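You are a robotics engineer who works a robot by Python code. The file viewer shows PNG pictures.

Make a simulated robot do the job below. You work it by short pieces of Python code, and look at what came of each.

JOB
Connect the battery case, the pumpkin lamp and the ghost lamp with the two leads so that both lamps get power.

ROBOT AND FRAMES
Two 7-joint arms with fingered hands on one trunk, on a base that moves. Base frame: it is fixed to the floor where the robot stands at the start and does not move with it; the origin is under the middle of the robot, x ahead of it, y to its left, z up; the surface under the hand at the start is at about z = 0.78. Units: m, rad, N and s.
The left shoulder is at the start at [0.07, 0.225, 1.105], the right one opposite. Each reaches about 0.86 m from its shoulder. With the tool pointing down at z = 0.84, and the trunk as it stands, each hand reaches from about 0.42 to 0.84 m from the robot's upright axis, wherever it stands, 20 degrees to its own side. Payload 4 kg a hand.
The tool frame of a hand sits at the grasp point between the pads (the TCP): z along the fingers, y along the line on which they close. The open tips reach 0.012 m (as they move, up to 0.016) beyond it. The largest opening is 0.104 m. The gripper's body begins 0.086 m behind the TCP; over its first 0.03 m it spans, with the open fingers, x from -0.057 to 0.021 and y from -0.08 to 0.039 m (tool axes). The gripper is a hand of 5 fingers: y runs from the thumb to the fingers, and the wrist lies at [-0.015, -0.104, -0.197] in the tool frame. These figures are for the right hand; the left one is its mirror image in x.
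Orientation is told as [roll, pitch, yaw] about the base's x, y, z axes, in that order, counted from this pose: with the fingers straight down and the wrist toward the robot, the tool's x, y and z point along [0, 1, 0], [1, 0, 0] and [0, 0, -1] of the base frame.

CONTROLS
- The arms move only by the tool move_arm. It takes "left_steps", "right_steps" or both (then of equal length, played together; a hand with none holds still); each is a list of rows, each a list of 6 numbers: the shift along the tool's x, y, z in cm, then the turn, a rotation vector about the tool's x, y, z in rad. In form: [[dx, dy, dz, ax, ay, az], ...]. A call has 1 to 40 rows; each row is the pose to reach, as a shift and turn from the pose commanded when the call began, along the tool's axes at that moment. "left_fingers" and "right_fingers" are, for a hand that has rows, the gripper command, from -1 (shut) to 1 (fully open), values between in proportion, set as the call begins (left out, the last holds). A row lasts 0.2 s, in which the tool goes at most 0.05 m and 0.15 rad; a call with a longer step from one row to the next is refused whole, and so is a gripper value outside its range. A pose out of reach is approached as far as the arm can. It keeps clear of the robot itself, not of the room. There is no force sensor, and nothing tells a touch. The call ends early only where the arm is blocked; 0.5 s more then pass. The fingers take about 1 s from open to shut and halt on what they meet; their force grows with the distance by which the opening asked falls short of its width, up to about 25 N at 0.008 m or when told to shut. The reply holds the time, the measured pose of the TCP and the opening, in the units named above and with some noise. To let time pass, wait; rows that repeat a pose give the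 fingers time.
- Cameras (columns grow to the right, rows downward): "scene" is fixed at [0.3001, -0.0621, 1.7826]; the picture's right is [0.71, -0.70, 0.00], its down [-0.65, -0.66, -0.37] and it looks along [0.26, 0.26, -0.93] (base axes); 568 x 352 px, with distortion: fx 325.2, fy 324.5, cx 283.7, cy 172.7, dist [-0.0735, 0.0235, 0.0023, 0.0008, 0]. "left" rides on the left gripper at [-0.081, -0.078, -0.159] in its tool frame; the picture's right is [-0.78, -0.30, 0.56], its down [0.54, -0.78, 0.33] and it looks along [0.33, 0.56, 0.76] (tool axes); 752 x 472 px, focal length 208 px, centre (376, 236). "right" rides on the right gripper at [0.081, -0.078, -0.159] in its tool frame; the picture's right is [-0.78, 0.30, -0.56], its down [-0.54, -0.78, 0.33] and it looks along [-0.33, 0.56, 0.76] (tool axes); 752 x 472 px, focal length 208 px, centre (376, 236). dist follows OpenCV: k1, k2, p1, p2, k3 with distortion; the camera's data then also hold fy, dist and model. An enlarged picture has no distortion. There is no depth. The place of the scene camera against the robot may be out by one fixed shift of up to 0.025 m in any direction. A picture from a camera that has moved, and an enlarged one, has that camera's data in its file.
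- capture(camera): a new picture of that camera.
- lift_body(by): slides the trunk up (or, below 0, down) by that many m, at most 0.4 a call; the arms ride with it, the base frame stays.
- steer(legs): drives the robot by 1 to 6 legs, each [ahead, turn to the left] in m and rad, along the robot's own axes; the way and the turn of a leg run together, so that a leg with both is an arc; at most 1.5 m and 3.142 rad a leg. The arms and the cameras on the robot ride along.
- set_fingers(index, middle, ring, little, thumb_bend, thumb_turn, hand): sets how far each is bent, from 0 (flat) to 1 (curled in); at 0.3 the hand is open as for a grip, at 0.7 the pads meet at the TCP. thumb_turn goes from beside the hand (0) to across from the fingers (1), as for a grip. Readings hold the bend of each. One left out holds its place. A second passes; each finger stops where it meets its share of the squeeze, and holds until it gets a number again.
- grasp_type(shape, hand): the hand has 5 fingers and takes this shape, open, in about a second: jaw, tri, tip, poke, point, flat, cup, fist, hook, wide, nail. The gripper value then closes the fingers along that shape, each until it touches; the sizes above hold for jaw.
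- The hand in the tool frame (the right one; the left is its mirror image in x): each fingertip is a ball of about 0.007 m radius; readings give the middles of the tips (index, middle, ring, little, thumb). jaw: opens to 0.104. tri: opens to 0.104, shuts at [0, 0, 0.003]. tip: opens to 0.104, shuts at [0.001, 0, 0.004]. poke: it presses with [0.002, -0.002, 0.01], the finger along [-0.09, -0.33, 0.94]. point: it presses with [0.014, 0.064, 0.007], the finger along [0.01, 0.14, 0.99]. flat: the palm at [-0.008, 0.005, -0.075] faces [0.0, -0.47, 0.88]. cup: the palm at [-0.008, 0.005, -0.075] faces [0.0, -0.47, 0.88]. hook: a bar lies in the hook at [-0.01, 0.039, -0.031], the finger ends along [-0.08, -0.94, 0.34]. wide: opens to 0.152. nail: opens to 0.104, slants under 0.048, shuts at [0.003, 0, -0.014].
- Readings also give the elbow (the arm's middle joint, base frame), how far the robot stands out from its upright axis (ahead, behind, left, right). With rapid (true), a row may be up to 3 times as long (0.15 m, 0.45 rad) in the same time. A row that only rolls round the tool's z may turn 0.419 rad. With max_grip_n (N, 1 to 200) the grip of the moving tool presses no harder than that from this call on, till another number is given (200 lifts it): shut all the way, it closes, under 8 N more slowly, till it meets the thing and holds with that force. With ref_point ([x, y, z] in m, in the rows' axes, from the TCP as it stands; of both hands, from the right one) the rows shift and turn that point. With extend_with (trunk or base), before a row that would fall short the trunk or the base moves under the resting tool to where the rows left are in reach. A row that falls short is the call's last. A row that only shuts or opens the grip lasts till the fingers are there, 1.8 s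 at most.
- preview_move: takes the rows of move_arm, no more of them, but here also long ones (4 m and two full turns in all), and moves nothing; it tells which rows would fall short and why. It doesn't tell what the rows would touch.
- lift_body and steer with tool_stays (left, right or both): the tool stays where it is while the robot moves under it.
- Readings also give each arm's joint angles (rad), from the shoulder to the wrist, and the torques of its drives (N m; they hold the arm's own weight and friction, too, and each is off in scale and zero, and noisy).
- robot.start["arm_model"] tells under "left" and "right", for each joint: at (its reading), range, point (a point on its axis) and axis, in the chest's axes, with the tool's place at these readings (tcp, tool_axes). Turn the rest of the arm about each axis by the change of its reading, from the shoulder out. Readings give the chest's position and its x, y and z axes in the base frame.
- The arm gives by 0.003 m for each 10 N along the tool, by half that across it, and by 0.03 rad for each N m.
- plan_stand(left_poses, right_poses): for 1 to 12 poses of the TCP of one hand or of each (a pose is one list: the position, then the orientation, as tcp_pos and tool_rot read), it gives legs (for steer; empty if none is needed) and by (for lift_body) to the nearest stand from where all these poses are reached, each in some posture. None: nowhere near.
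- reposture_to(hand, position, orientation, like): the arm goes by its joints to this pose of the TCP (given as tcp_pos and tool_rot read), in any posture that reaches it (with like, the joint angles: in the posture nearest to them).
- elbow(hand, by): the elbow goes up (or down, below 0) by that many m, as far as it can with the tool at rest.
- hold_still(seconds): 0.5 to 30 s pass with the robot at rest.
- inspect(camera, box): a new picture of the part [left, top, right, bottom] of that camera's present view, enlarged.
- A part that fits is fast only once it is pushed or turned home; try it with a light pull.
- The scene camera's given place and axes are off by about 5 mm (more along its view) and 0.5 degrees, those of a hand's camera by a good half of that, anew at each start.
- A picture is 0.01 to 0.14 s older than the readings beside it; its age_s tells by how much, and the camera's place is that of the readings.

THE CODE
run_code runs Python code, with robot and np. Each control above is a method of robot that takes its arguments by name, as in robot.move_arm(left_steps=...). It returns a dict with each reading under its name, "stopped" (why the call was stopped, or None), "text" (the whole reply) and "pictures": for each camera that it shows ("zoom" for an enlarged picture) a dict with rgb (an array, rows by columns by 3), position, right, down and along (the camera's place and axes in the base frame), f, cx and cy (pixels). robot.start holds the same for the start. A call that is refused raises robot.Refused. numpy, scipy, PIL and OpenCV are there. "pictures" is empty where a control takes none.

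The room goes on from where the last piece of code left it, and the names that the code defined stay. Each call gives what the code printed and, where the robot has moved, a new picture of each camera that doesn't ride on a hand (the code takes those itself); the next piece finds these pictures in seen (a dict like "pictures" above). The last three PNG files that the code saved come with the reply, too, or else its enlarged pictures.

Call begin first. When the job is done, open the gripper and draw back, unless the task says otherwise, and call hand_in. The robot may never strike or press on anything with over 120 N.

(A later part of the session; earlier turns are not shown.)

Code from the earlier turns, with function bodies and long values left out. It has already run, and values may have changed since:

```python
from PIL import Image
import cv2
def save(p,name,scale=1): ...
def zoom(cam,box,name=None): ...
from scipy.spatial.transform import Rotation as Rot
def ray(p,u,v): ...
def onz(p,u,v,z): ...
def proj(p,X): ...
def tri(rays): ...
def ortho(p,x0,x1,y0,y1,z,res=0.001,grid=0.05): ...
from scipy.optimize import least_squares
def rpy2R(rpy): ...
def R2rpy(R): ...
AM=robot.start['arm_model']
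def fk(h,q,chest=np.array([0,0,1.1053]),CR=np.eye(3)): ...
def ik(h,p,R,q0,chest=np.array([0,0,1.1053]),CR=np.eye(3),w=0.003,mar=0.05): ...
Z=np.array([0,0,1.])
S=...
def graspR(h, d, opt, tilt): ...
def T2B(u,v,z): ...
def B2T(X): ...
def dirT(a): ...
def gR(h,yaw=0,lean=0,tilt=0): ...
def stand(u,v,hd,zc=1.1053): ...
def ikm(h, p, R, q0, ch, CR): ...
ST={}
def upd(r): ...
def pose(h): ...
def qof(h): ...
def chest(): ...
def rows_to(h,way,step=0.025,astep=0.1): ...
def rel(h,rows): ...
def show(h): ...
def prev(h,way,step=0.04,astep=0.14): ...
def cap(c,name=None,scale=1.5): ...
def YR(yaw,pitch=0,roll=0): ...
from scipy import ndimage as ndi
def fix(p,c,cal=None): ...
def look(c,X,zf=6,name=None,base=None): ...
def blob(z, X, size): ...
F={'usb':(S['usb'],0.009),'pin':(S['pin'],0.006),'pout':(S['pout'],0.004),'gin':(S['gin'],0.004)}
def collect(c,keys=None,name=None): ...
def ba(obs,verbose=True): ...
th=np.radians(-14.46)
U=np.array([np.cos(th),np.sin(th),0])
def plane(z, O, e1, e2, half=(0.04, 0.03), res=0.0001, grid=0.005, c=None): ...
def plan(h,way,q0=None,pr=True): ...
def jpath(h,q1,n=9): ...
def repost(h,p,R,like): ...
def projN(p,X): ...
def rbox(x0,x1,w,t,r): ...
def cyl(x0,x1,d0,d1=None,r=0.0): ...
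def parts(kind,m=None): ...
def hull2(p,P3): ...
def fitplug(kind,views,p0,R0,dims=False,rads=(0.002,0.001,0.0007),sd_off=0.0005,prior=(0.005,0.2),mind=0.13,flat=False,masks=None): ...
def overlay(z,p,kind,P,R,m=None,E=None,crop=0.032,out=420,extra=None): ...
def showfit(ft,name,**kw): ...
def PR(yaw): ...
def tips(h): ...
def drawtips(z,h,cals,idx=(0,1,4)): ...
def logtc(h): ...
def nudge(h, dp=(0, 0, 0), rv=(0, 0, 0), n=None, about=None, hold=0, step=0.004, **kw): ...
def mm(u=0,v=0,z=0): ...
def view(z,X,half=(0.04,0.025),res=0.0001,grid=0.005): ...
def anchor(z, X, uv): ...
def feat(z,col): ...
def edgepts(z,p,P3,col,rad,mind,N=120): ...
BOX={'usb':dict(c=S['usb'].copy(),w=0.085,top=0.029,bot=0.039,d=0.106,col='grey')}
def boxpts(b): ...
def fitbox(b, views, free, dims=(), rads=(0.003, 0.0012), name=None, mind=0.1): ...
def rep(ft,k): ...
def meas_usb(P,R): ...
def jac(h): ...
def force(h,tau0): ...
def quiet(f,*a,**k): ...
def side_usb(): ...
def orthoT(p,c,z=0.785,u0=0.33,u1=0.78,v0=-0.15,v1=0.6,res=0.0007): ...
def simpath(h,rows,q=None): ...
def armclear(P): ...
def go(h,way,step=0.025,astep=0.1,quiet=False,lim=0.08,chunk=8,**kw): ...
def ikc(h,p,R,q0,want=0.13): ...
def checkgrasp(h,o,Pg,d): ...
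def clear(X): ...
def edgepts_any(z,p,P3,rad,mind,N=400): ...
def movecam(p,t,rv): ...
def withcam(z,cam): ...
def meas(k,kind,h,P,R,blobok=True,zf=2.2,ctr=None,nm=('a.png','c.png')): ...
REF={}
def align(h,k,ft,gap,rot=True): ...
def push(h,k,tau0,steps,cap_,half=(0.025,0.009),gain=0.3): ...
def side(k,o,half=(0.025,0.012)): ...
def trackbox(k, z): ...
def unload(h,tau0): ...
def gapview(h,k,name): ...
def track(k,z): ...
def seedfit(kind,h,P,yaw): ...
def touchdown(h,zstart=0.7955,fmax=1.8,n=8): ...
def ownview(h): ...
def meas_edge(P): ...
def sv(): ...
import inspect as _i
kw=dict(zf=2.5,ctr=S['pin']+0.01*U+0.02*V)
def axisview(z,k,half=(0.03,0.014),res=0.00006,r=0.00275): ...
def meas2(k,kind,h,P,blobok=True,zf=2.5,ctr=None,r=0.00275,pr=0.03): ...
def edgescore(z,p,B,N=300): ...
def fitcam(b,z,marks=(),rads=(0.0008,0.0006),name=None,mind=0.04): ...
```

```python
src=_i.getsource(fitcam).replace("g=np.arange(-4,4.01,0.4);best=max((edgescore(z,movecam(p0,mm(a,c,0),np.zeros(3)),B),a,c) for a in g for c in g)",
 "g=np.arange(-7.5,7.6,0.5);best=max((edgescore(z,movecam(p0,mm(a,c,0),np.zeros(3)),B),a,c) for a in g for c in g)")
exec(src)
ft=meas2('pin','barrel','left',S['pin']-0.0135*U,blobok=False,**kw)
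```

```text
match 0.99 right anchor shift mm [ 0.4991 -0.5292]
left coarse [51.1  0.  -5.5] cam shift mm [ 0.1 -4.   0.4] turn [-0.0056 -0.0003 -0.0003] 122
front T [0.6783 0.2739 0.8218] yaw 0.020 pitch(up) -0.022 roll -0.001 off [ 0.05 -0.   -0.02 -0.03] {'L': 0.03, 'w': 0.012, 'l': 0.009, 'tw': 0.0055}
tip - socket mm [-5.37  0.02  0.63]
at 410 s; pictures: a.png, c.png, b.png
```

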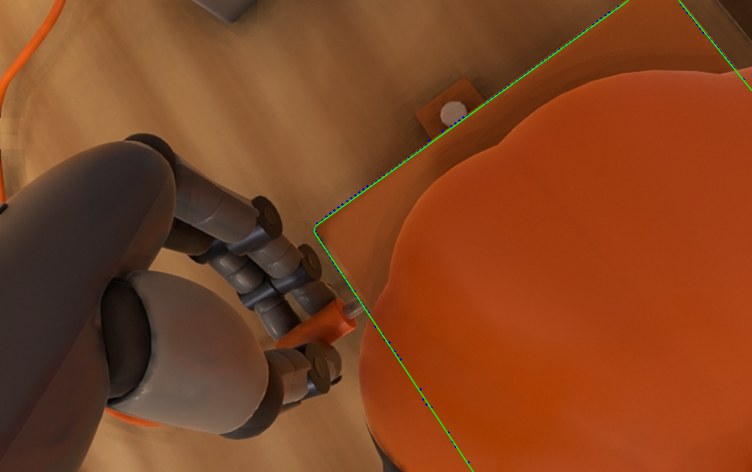

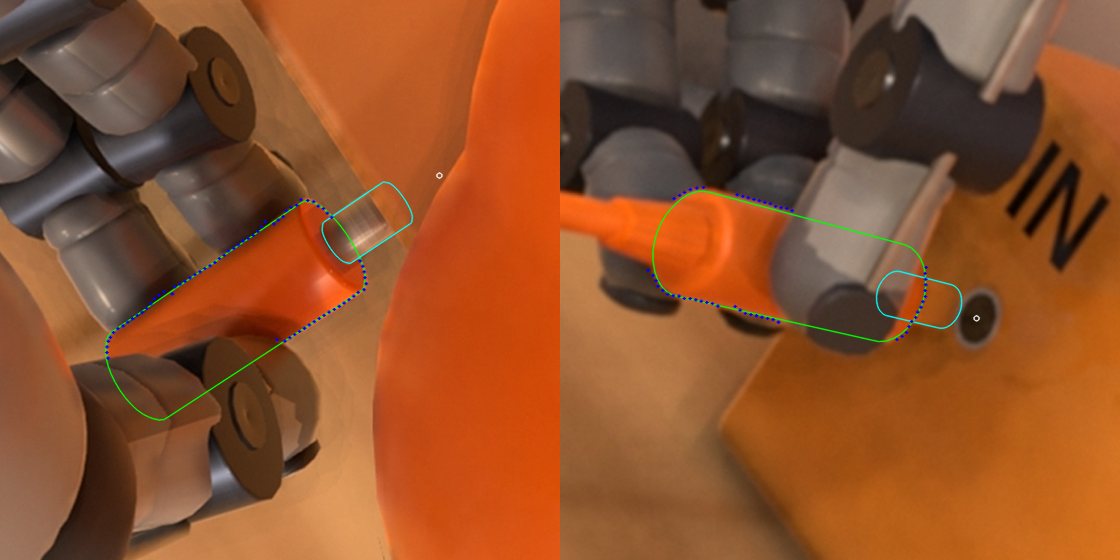

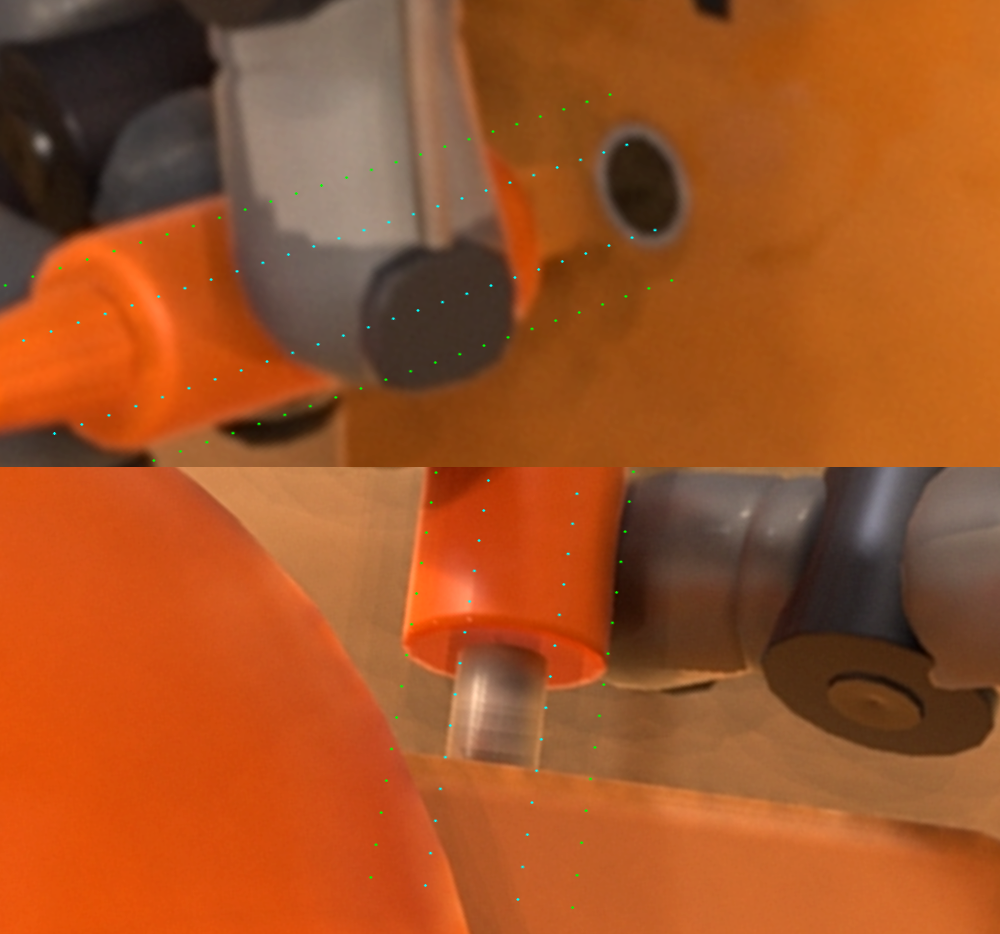

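```python
nudge('left',mm(2.5,0,-0.8),hold=2,step=0.002)
ft=meas2('pin','barrel','left',S['pin']-0.012*U,blobok=False,**kw)
tau0=np.array(ST['left_joint torques'])
```

```text
match 0.99 right anchor shift mm [ 0.5817 -0.4725]
left coarse [48.9 -0.5 -3.5] cam shift mm [-0.4 -2.9 -0.9] turn [-0.0039  0.0008 -0.0009] 117
front T [0.6809 0.2736 0.8213] yaw 0.024 pitch(up) -0.012 roll -0.000 off [ 0.06  0.   -0.03 -0.04] {'L': 0.03, 'w': 0.012, 'l': 0.009, 'tw': 0.0055}
tip - socket mm [-2.76 -0.28  0.23]
at 411 s; pictures: scene, a.png, c.png, b.png
```

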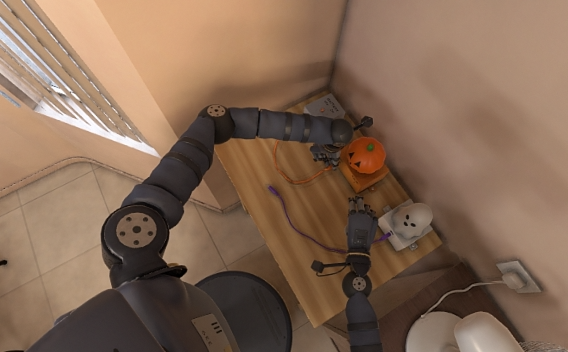

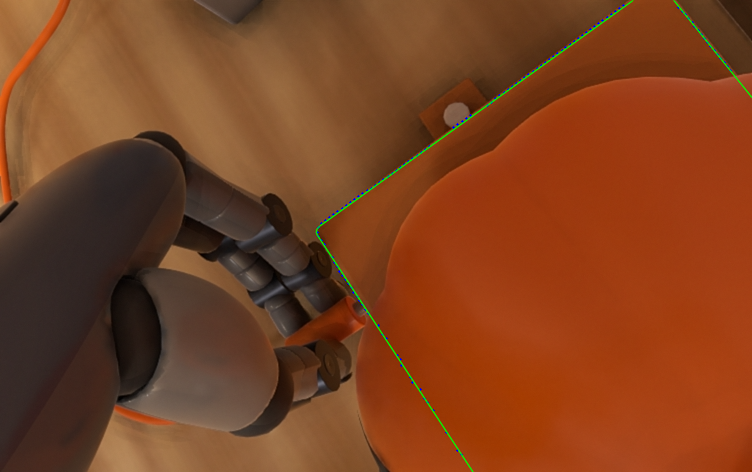

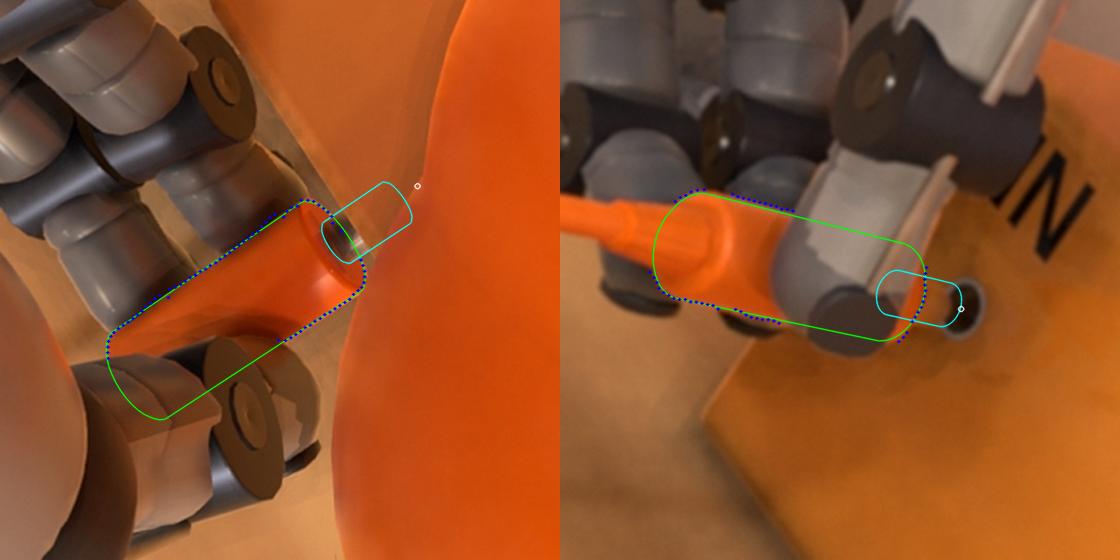

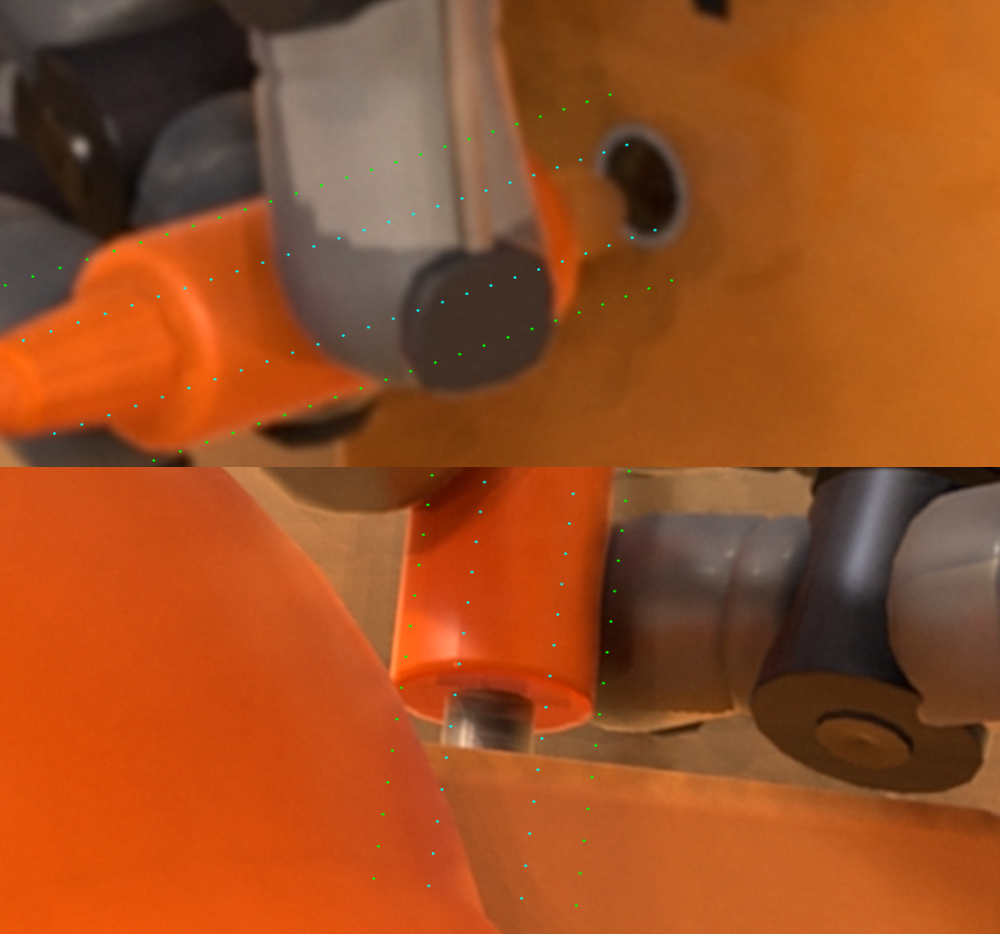

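```python
o0=ownview('left')
nudge('left',mm(1.5,0.25,-0.15),hold=1,step=0.001);print(force('left',tau0))
push('left','pin',tau0,[1.5,1.5,1.5],4,gain=0)
o1=ownview('left')
Image.fromarray(np.concatenate([o0,o1],1)).save('a.png')
```

```text
[-0.6  0.2  1.5]
[0.4 0.8 0.4] [0.6668 0.2791 0.8226] 0.0041
[1.5 1.1 1.5] [0.6682 0.2788 0.8224] 0.0047
[ 2.7 -0.3  1.4] [0.6698 0.2795 0.8212] 0.0042
at 414 s; pictures: scene, b.png, a.png
```

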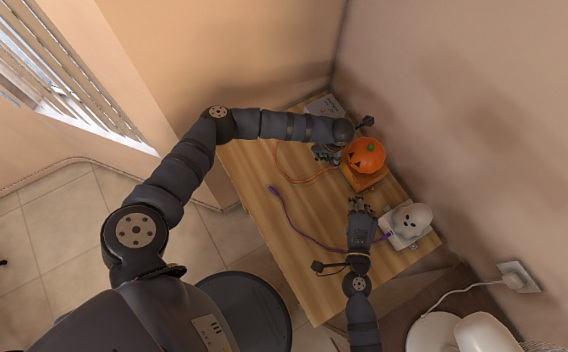

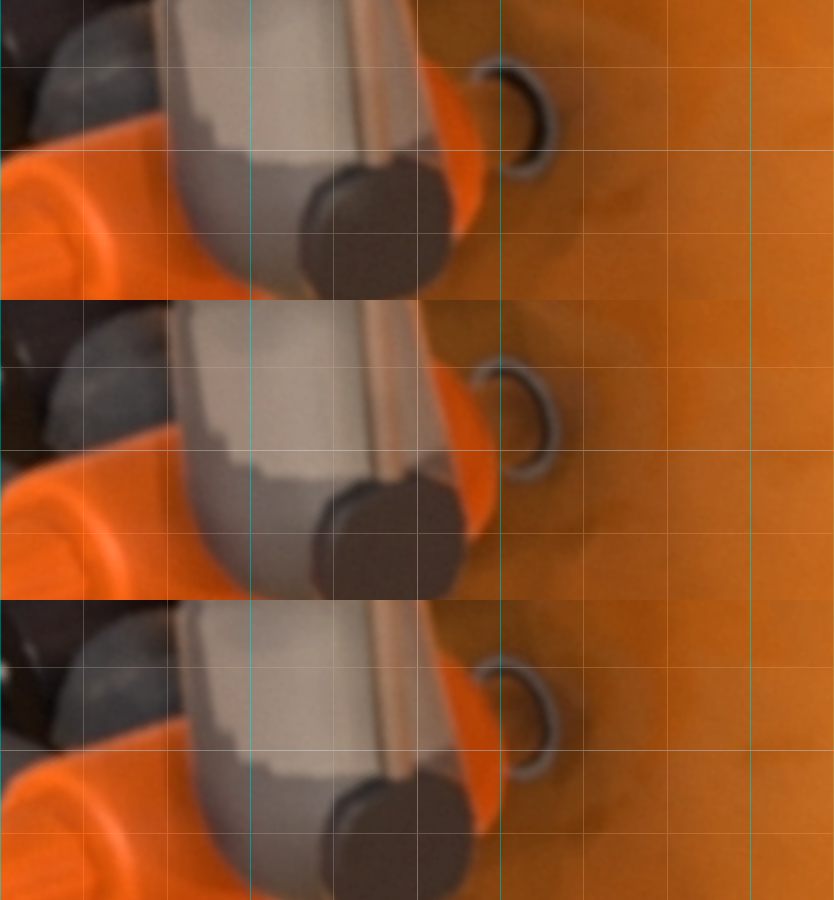

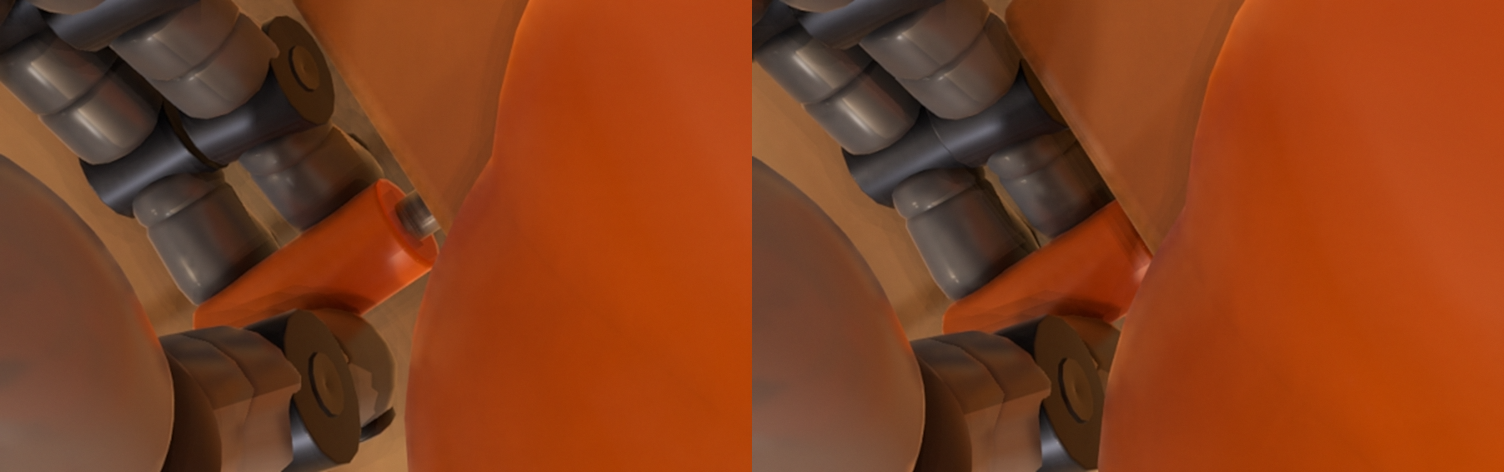

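```python
push('left','pin',tau0,[1.5,1.5,1.5,1.5,1.5],9,gain=0)
o1=ownview('left')
Image.fromarray(np.concatenate([o0,o1],1)).save('a.png')
```

```text
[ 3.7 -0.8  1.4] [0.6709 0.2799 0.8208] 0.0043
[ 6.1 -0.3  1.2] [0.6715 0.2786 0.8222] 0.0038
[ 6.4 -0.3  2. ] [0.6717 0.2787 0.8226] 0.0038
[ 8.4 -0.4  1.3] [0.6725 0.2778 0.8214] 0.0029
[10.  -0.7  1.3] [0.6731 0.2786 0.8221] 0.0029
at 417 s; pictures: scene, b.png, a.png
```

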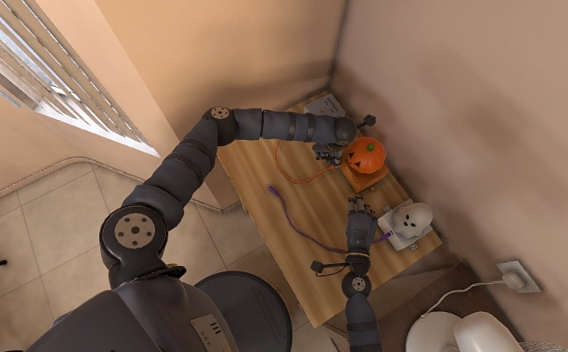

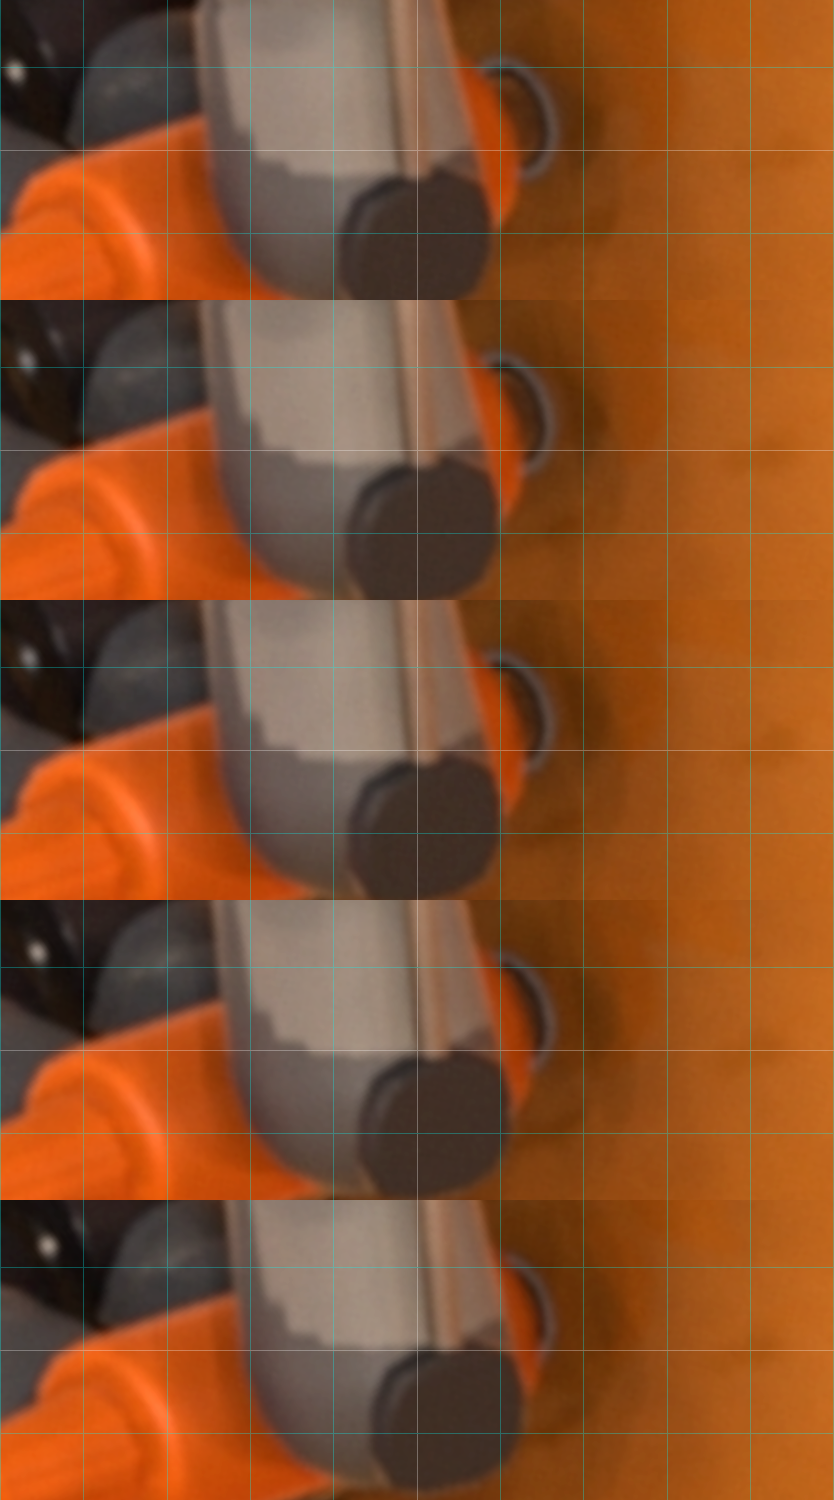

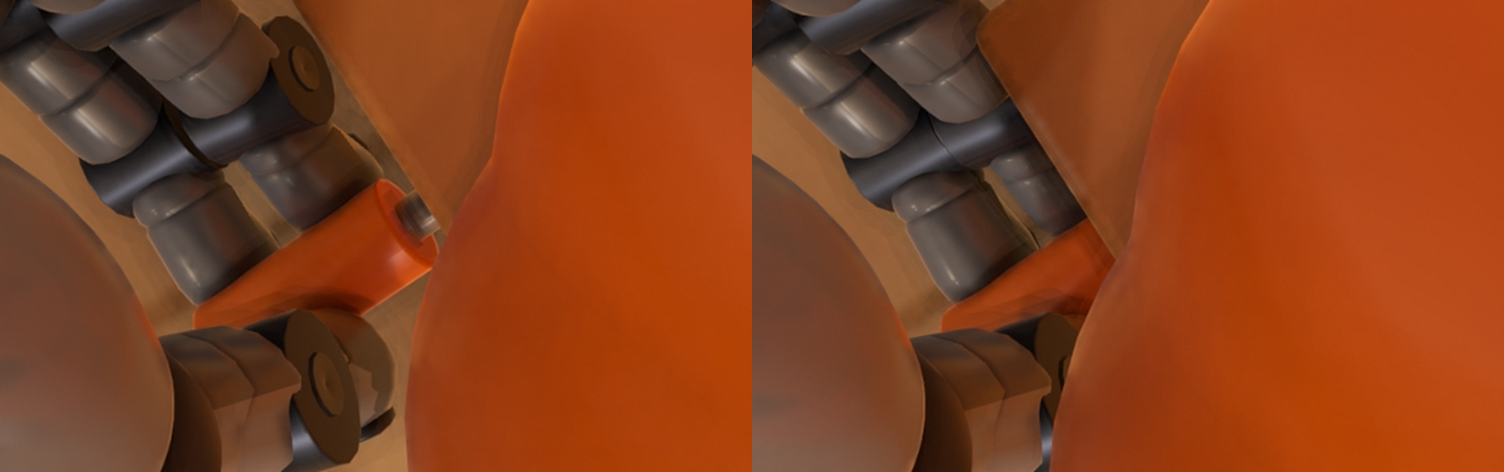

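```python
push('left','pin',tau0,[1.5,1.5,1.5,1.5,1.5],15,gain=0)
o1=ownview('left')
Image.fromarray(np.concatenate([o0,o1],1)).save('a.png')
cap('right','c.png')
```

```text
[ 9.  -0.7 -0.2] [0.6752 0.2787 0.8218] 0.0029
[11.4 -1.   0. ] [0.6753 0.279  0.8215] 0.0025
[13.  -1.1  0.8] [0.6756 0.2788 0.8216] 0.0025
[15.1 -0.7  1.1] [0.6768 0.2789 0.8228] 0.0025
at 420 s; pictures: scene, b.png, a.png, c.png
```

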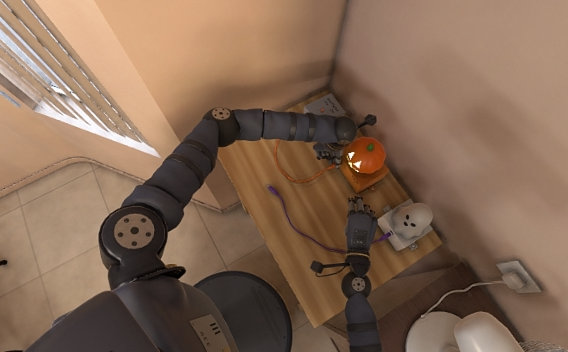

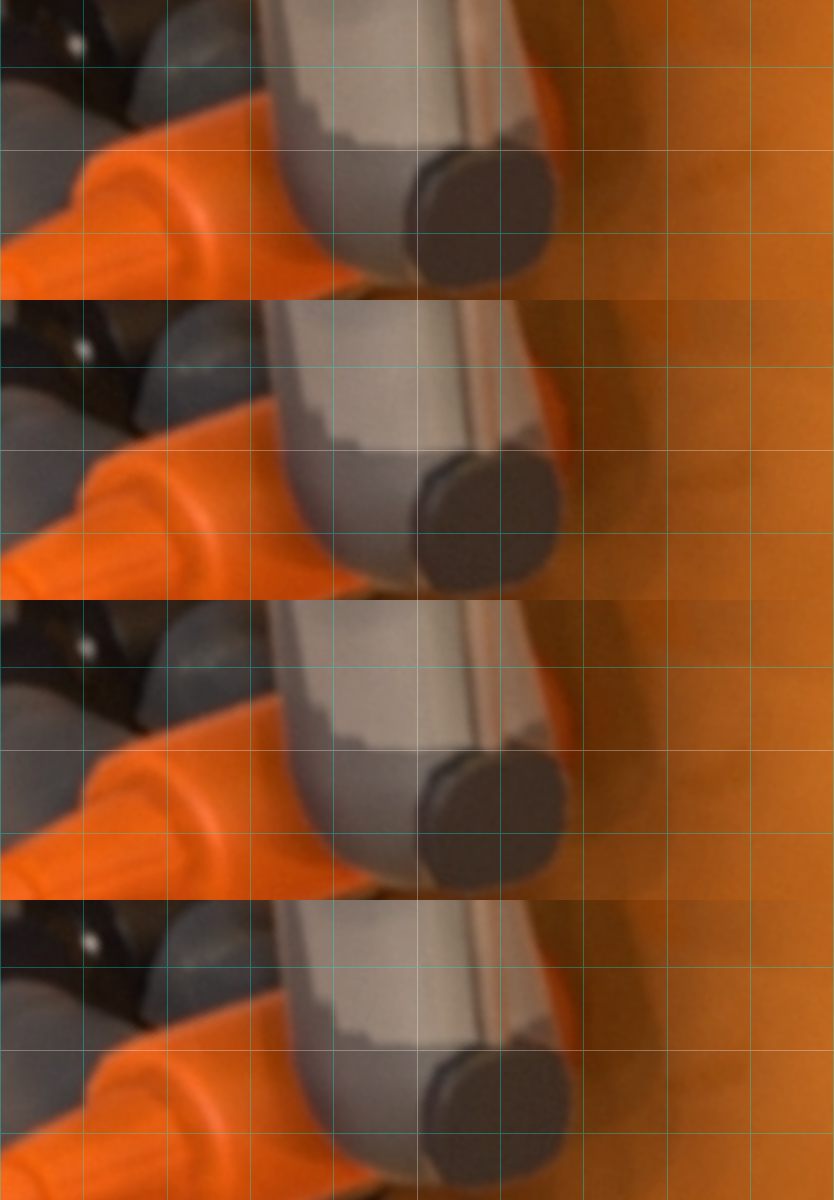

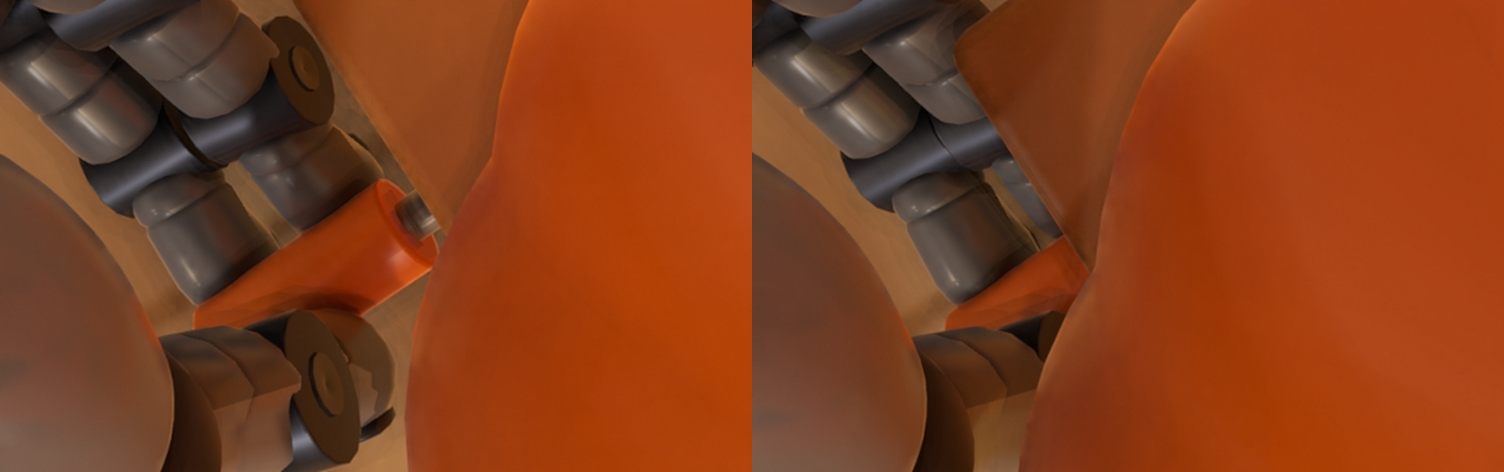

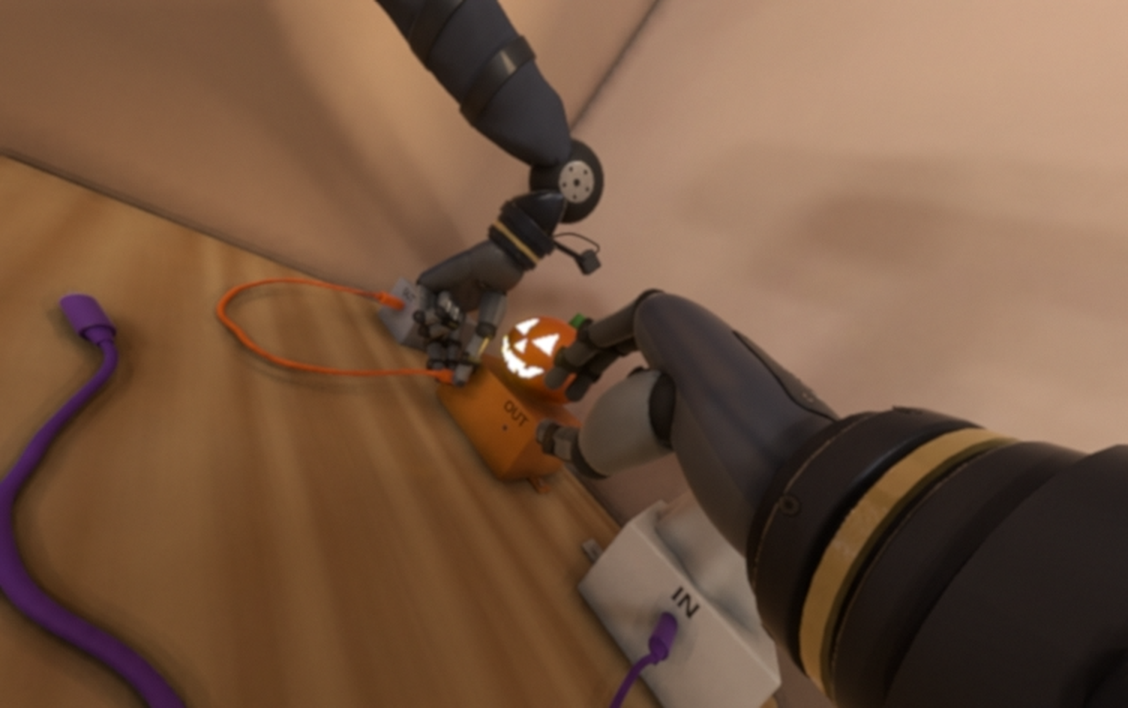

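```python
push('left','pin',tau0,[1.2,1.2,1.2],18.5,gain=0)
unload('left',tau0)
o1=ownview('left')
Image.fromarray(np.concatenate([o0,o1],1)).save('a.png')
Image.fromarray(side('pin','right')).save('c.png');show('left')
```

```text
[15.8 -0.6  0.6] [0.6786 0.2791 0.8228] 0.0042
[18.6 -0.3  0.2] [0.6789 0.2792 0.8228] 0.0044
[10.2  0.1  1.2] [ 4.6 -0.7  1.9] [ 1.1 -0.1  2.9] [1.  0.1 2.6] [-3.  -0.6  1.1] 
left T [0.6767 0.2783 0.8223] rpy [-0.005, 0.506, 1.29] q [ 1.11  0.74 -1.31  1.24  1.15 -1.47  2.08] elbT [0.385 0.422 1.103] gap 0.0028 chest z 1.2107
at 426 s; pictures: scene, b.png, a.png, c.png
```

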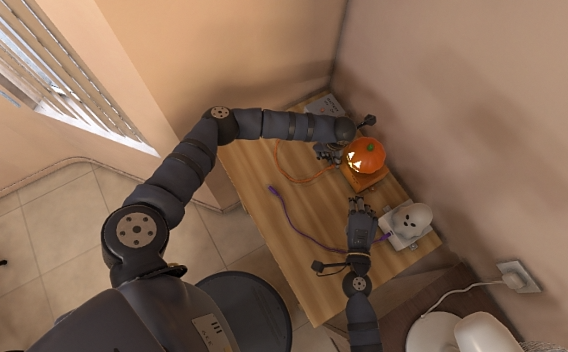

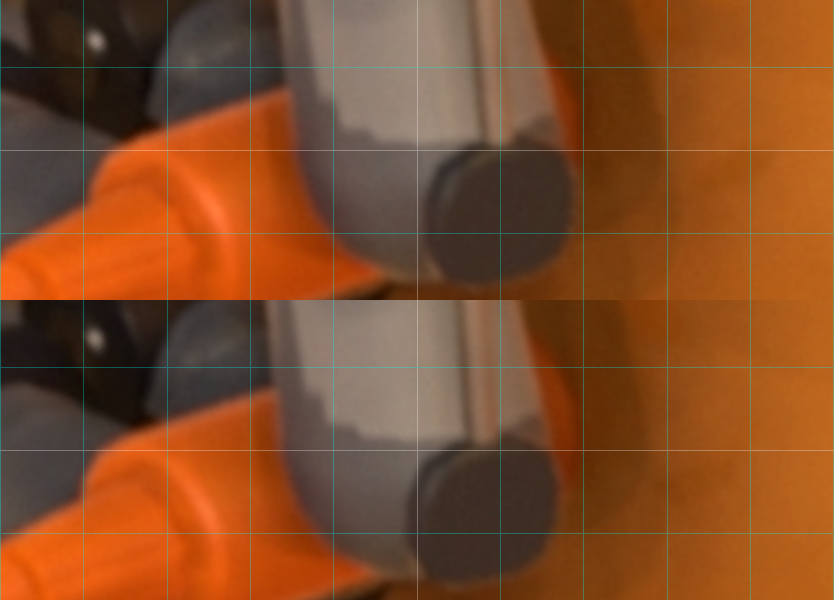

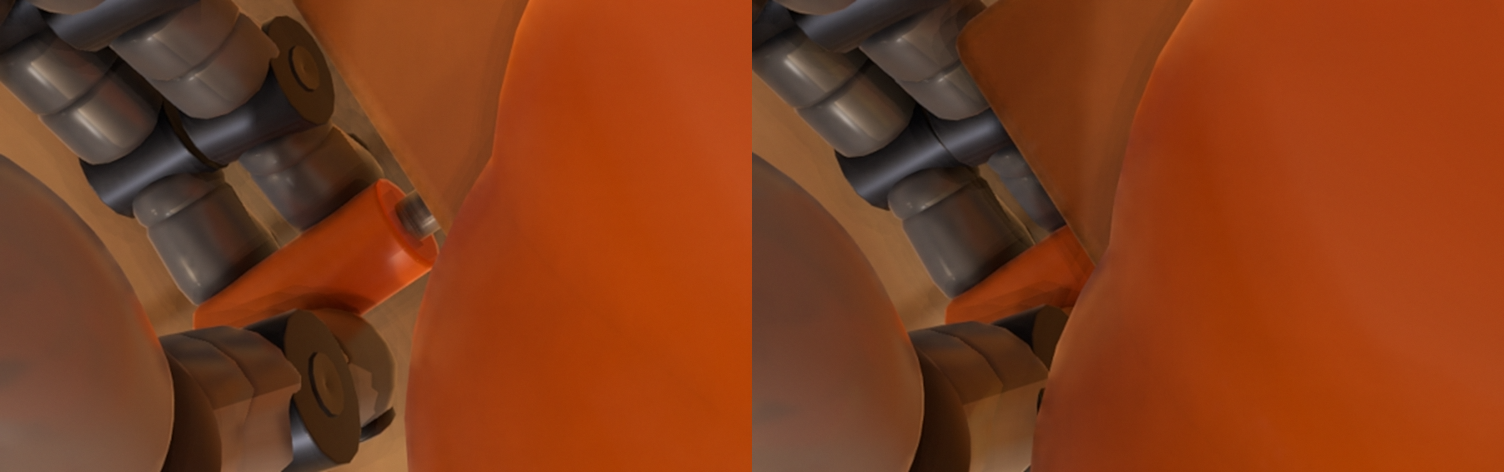

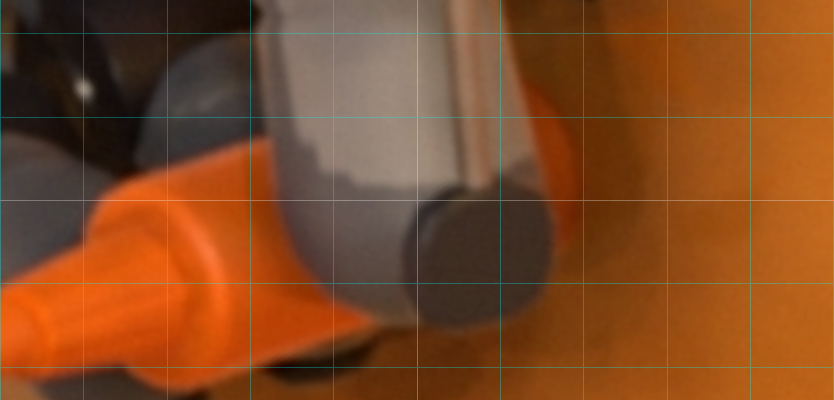

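```python
nudge('left',mm(1.2,0,0),hold=1);print(force('left',tau0))
nudge('left',(0,0,0),hold=4,left_fingers=-0.45)
p,R=pose('left')
nudge('left',-R[:,2]*0.02-0.003*U,step=0.005)
nudge('left',-R[:,2]*0.03+0.01*Z,step=0.01)
gapview('left','pin','a.png')
Image.fromarray(view(look('right',S['pin']-0.01*U,6),S['pin']-0.012*U,(0.03,0.018),0.00008)).save('b.png')
show('left')
```

```text
[-1.2 -0.3  0.9]
left T [0.6089 0.3008 0.8753] rpy [-0.006, 0.506, 1.288] q [ 1.11  0.99 -1.27  1.61  1.2  -1.56  2.19] elbT [0.334 0.473 1.127] gap 0.027 chest z 1.2119
at 433 s; pictures: scene, a.png, b.png
```

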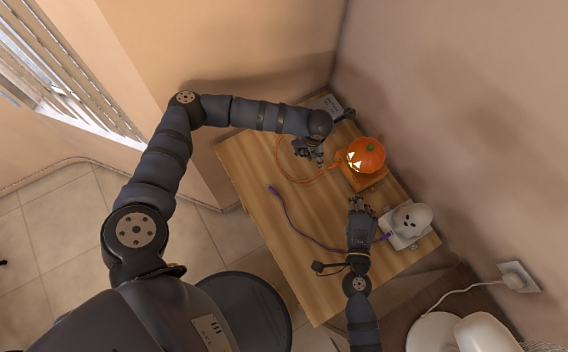

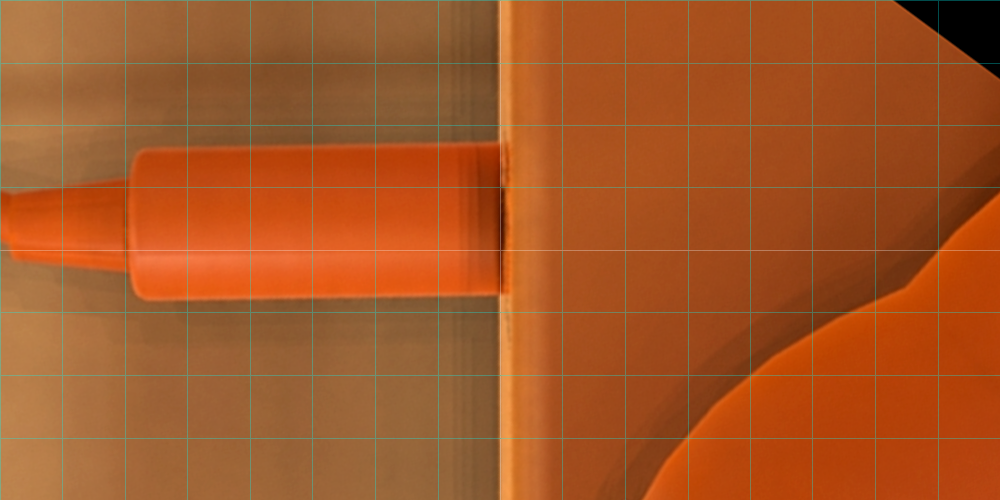

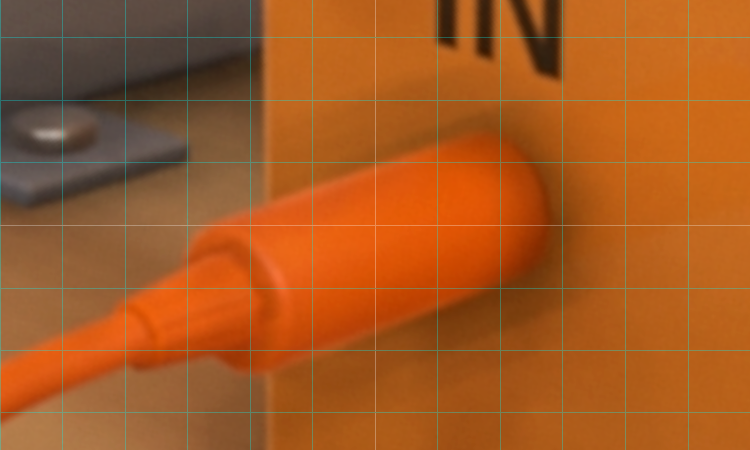

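```python
def ikh(h,p,R,q0,ch,CR,want=0.13):
    rg=np.array(AM[h]['range'])
    def f(q):
        pp,RR,P=fk(h,q,ch,CR);m=np.minimum(q-rg[:,0],rg[:,1]-q)
        return np.r_[(pp-p)*10,3*Rot.from_matrix(RR@R.T).as_rotvec(),0.1*np.maximum(0,0.4-m),0.002*(q-q0),1.0*max(0,want-armclear(P)[0])]
    s=least_squares(f,np.clip(q0,rg[:,0]+.02,rg[:,1]-.02),bounds=(rg[:,0]+.01,rg[:,1]-.01),max_nfev=60);q=s.x;P=fk(h,q,ch,CR)[2]
    print('  ',h,B2T(p).round(3),q.round(2),'e%.3f m%.2f'%(np.linalg.norm(s.fun[:6]),np.minimum(q-rg[:,0],rg[:,1]-q).min()),'elb',B2T(P[3]).round(2),'wr',B2T(P[5]).round(2),'%.3f %s'%armclear(P))
    return q
qR0=np.array([1.1,0.75,-1.3,1.25,1.15,-1.47,2.1])
for (bu,bv,hd,cz) in [(0.063,0,-0.04,1.21),(0.063,0,0.25,1.21),(0.063,0,0.45,1.21),(0.063,0,0.65,1.21),(0.063,0.15,0.2,1.21),(0.063,0.2,0.0,1.21)]:
    ch=T2B(bu,bv,cz);CR=Rot.from_euler('z',th+hd).as_matrix();print((bu,bv,hd,cz))
    q=ikh('right',T2B(0.676,0.194,0.823),gR('right',0,-0.5,0.015),qR0,ch,CR)
    q2=ikh('right',T2B(0.707,0.155,0.854),gR('right',0,-0.785,0.015),q,ch,CR)
    q=ikh('right',T2B(0.56,0.22,0.83),gR('right',0.9,0,0),q,ch,CR)
    q=ikh('right',T2B(0.463,0.309,0.792),gR('right',1.83,0,0),q,ch,CR)
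```

```text
(0.063, 0, -0.04, 1.21)
   right [0.676 0.194 0.823] [ 1.25 -0.39 -1.57  0.54  1.2  -1.38  2.52] e0.598 m0.01 elb [ 0.41 -0.09  1.12] wr [0.61 0.14 1.05] 0.186 fan
   right [0.707 0.155 0.854] [ 1.31 -0.39 -1.57  0.29  1.51 -1.24  2.22] e0.207 m0.01 elb [ 0.42 -0.09  1.13] wr [0.67 0.08 1.07] 0.170 fan
   right [0.56 0.22 0.83] [ 1.06 -0.39 -1.57  1.04  0.49 -1.71  2.04] e0.535 m0.01 elb [ 0.39 -0.09  1.06] wr [0.45 0.21 1.03] 0.206 fan
   right [0.463 0.309 0.792] [ 0.78 -0.39 -1.57  1.19  0.15 -1.32  1.34] e0.406 m0.01 elb [ 0.34 -0.09  1.  ] wr [0.36 0.22 0.99] 0.164 cab
(0.063, 0, 0.25, 1.21)
   right [0.676 0.194 0.823] [ 1.28 -0.23 -1.57  0.42  1.29 -1.45  2.51] e0.003 m0.18 elb [ 0.46 -0.04  1.12] wr [0.66 0.19 1.05] 0.197 fan
   right [0.707 0.155 0.854] [ 1.01  0.01 -0.74  0.87  0.71 -1.59  2.37] e0.000 m0.42 elb [ 0.46 -0.12  1.05] wr [0.69 0.09 1.07] 0.130 fan
   right [0.56 0.22 0.83] [ 1.3  -0.27 -1.84  1.    0.96 -1.69  2.29] e0.001 m0.13 elb [ 0.45 -0.02  1.12] wr [0.47 0.27 1.03] 0.212 fan
   right [0.463 0.309 0.792] [ 0.92 -0.26 -1.57  1.22  0.28 -1.47  1.54] e0.001 m0.15 elb [ 0.4  -0.04  1.02] wr [0.37 0.27 0.99] 0.186 cab
(0.063, 0, 0.45, 1.21)
   right [0.676 0.194 0.823] [ 1.08  0.17 -1.12  0.93  0.91 -1.67  2.69] e0.001 m0.32 elb [ 0.51 -0.08  1.06] wr [0.66 0.19 1.05] 0.135 fan
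   right [0.707 0.155 0.854] [ 0.79  0.2  -0.44  1.19  0.56 -1.75  2.39] e0.001 m0.25 elb [ 0.47 -0.12  1.  ] wr [0.69 0.09 1.07] 0.127 fan
   right [0.56 0.22 0.83] [ 1.46 -0.04 -2.03  1.26  1.2  -1.62  2.53] e0.000 m0.36 elb [ 0.5  -0.    1.17] wr [0.47 0.27 1.03] 0.206 fan
   right [0.463 0.309 0.792] [ 1.   -0.03 -1.61  1.42  0.37 -1.55  1.72] e0.000 m0.37 elb [ 0.46 -0.03  1.03] wr [0.37 0.27 0.99] 0.202 cab
(0.063, 0, 0.65, 1.21)
   right [0.676 0.194 0.823] [ 0.85  0.4  -0.76  1.23  0.72 -1.84  2.71] e0.001 m0.17 elb [ 0.52 -0.08  1.02] wr [0.66 0.19 1.05] 0.126 fan
   right [0.707 0.155 0.854] [ 0.61  0.42 -0.27  1.43  0.62 -1.82  2.45] e0.001 m0.19 elb [ 0.49 -0.13  0.97] wr [0.69 0.09 1.07] 0.109 fan
   right [0.56 0.22 0.83] [ 1.5   0.23 -2.06  1.49  1.23 -1.64  2.68] e0.000 m0.32 elb [0.55 0.01 1.18] wr [0.47 0.27 1.03] 0.206 fan
   right [0.463 0.309 0.792] [ 1.4   0.1  -2.07  1.6   0.76 -1.4   2.2 ] e0.000 m0.49 elb [0.52 0.05 1.14] wr [0.37 0.27 0.99] 0.208 table
(0.063, 0.15, 0.2, 1.21)
   right [0.676 0.194 0.823] [ 1.15  0.26 -1.34  1.1   1.07 -1.6   2.6 ] e0.000 m0.40 elb [ 0.48 -0.06  1.08] wr [0.66 0.19 1.05] 0.163 fan
   right [0.707 0.155 0.854] [ 1.01  0.42 -1.01  1.19  1.08 -1.53  2.38] e0.000 m0.47 elb [ 0.46 -0.12  1.06] wr [0.69 0.09 1.07] 0.130 fan
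   right [0.56 0.22 0.83] [ 1.48  0.08 -2.04  1.59  1.06 -1.61  2.52] e0.000 m0.40 elb [ 0.5  -0.    1.17] wr [0.47 0.27 1.03] 0.214 fan
   right [0.463 0.309 0.792] [ 1.36  0.01 -2.1   1.77  0.59 -1.36  2.05] e0.000 m0.41 elb [0.49 0.02 1.13] wr [0.37 0.27 0.99] 0.208 table
(0.063, 0.2, 0.0, 1.21)
   right [0.676 0.194 0.823] [ 1.19  0.07 -1.41  0.92  1.09 -1.55  2.44] e0.000 m0.46 elb [ 0.44 -0.03  1.09] wr [0.66 0.19 1.05] 0.212 back
   right [0.707 0.155 0.854] [ 1.17  0.25 -1.25  0.96  1.23 -1.43  2.24] e0.000 m0.58 elb [ 0.43 -0.09  1.09] wr [0.69 0.09 1.07] 0.168 fan
   right [0.56 0.22 0.83] [ 1.43  0.01 -1.98  1.55  0.94 -1.61  2.37] e0.000 m0.40 elb [ 0.46 -0.01  1.15] wr [0.47 0.27 1.03] 0.219 fan
   right [0.463 0.309 0.792] [ 1.29 -0.   -2.04  1.78  0.51 -1.33  1.88] e0.000 m0.40 elb [ 0.45 -0.01  1.11] wr [0.37 0.27 0.99] 0.208 table
at 433 s; pictures: none, as the robot has not moved
```

```python
def simway(h,way,q=None,every=3):
    rows=rows_to(h,way);sim=simpath(h,rows,q)
    for (qq,P,e),(p,R) in list(zip(sim,rows))[::every]+[(sim[-1],rows[-1])]:
        print(B2T(p).round(2),qq.round(2),'elb',B2T(P[3]).round(2),'wr',B2T(P[5]).round(2),'%.3f %s'%armclear(P),'e%.3f'%e)
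    return sim
wayL=[(T2B(0.63,0.29,0.97),gR('left',0,0.2,0)),(T2B(0.66,0.32,1.02),YR(0.7,-0.2)),(T2B(0.66,0.36,1.08),YR(0,-0.85))]
sim=simway('left',wayL)
c=cap('right');print(B2T(c['position']))
```

```text
[0.61 0.3  0.9 ] [ 1.17  0.96 -1.28  1.63  1.17 -1.67  2.23] elb [0.35 0.47 1.14] wr [0.6  0.29 1.12] 0.110 wall e0.000
[0.63 0.29 0.97] [ 1.34  0.82 -1.33  1.61  1.09 -1.96  2.3 ] elb [0.39 0.44 1.16] wr [0.61 0.23 1.18] 0.142 wall e0.000
[0.64 0.3  0.98] [ 1.39  0.86 -1.39  1.7   0.96 -1.91  2.1 ] elb [0.38 0.44 1.17] wr [0.59 0.22 1.19] 0.133 wall e0.000
[0.65 0.31 1.  ] [ 1.43  0.92 -1.45  1.8   0.83 -1.81  1.89] elb [0.37 0.46 1.18] wr [0.57 0.22 1.19] 0.120 wall e0.000
[0.66 0.32 1.02] [ 1.46  0.99 -1.5   1.89  0.71 -1.68  1.69] elb [0.35 0.47 1.19] wr [0.55 0.23 1.19] 0.104 wall e0.000
[0.66 0.33 1.03] [ 1.46  1.13 -1.53  2.03  0.53 -1.49  1.59] elb [0.32 0.5  1.2 ] wr [0.51 0.26 1.18] 0.078 wall e0.000
[0.66 0.34 1.05] [ 1.42  1.29 -1.56  2.14  0.29 -1.22  1.58] elb [0.27 0.52 1.2 ] wr [0.47 0.3  1.17] 0.054 wall e0.000
[0.66 0.35 1.07] [ 1.36  1.45 -1.58  2.16 -0.01 -0.89  1.65] elb [0.22 0.54 1.2 ] wr [0.45 0.34 1.15] 0.068 wall e0.000
[0.66 0.36 1.08] [ 1.32  1.52 -1.59  2.12 -0.31 -0.67  1.83] elb [0.19 0.54 1.2 ] wr [0.44 0.38 1.13] 0.074 wall e0.000
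[0.4498 0.0383 0.9397]
at 433 s; pictures: none, as the robot has not moved
```

```python
ok=go('left',[(T2B(0.63,0.29,0.97),gR('left',0,0.35,0)),(T2B(0.66,0.32,1.03),YR(0.8,-0.2))])
if ok:
    upd(robot.elbow(hand='left',by=-0.12));show('left')
    sim=simway('left',[(T2B(0.66,0.36,1.08),YR(0,-0.85))])
```

```text
err mm [0.4 0.  1.5] pred elb [0.356 0.471 1.196] clear 0.107 wall
left T [0.6604 0.32   1.0315] rpy [-0.002, -0.203, 0.542] q [ 1.52  0.98 -1.51  1.9   0.71 -1.72  1.68] elbT [0.356 0.472 1.198] gap 0.027 chest z 1.2046
left T [0.6606 0.3199 1.0298] rpy [-0.004, -0.199, 0.541] q [ 0.94  0.8  -0.74  1.9   0.33 -1.94  1.3 ] elbT [0.356 0.435 1.077] gap 0.027 chest z 1.2046
[0.66 0.32 1.03] [ 0.91  0.86 -0.73  1.96  0.32 -1.85  1.28] elb [0.34 0.45 1.08] wr [0.53 0.24 1.2 ] 0.128 wall e0.000
[0.66 0.33 1.05] [ 0.79  1.04 -0.7   2.1   0.28 -1.55  1.27] elb [0.29 0.49 1.09] wr [0.49 0.27 1.18] 0.090 wall e0.000
[0.66 0.35 1.06] [ 0.63  1.25 -0.66  2.17  0.19 -1.17  1.33] elb [0.24 0.52 1.12] wr [0.46 0.31 1.16] 0.066 wall e0.000
[0.66 0.36 1.08] [ 0.45  1.45 -0.62  2.15 -0.07 -0.76  1.56] elb [0.2  0.54 1.17] wr [0.45 0.36 1.14] 0.079 wall e0.000
[0.66 0.36 1.08] [ 0.39  1.51 -0.61  2.13 -0.24 -0.65  1.72] elb [0.19 0.54 1.18] wr [0.44 0.38 1.13] 0.077 wall e0.000
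at 438 s; pictures: scene
```

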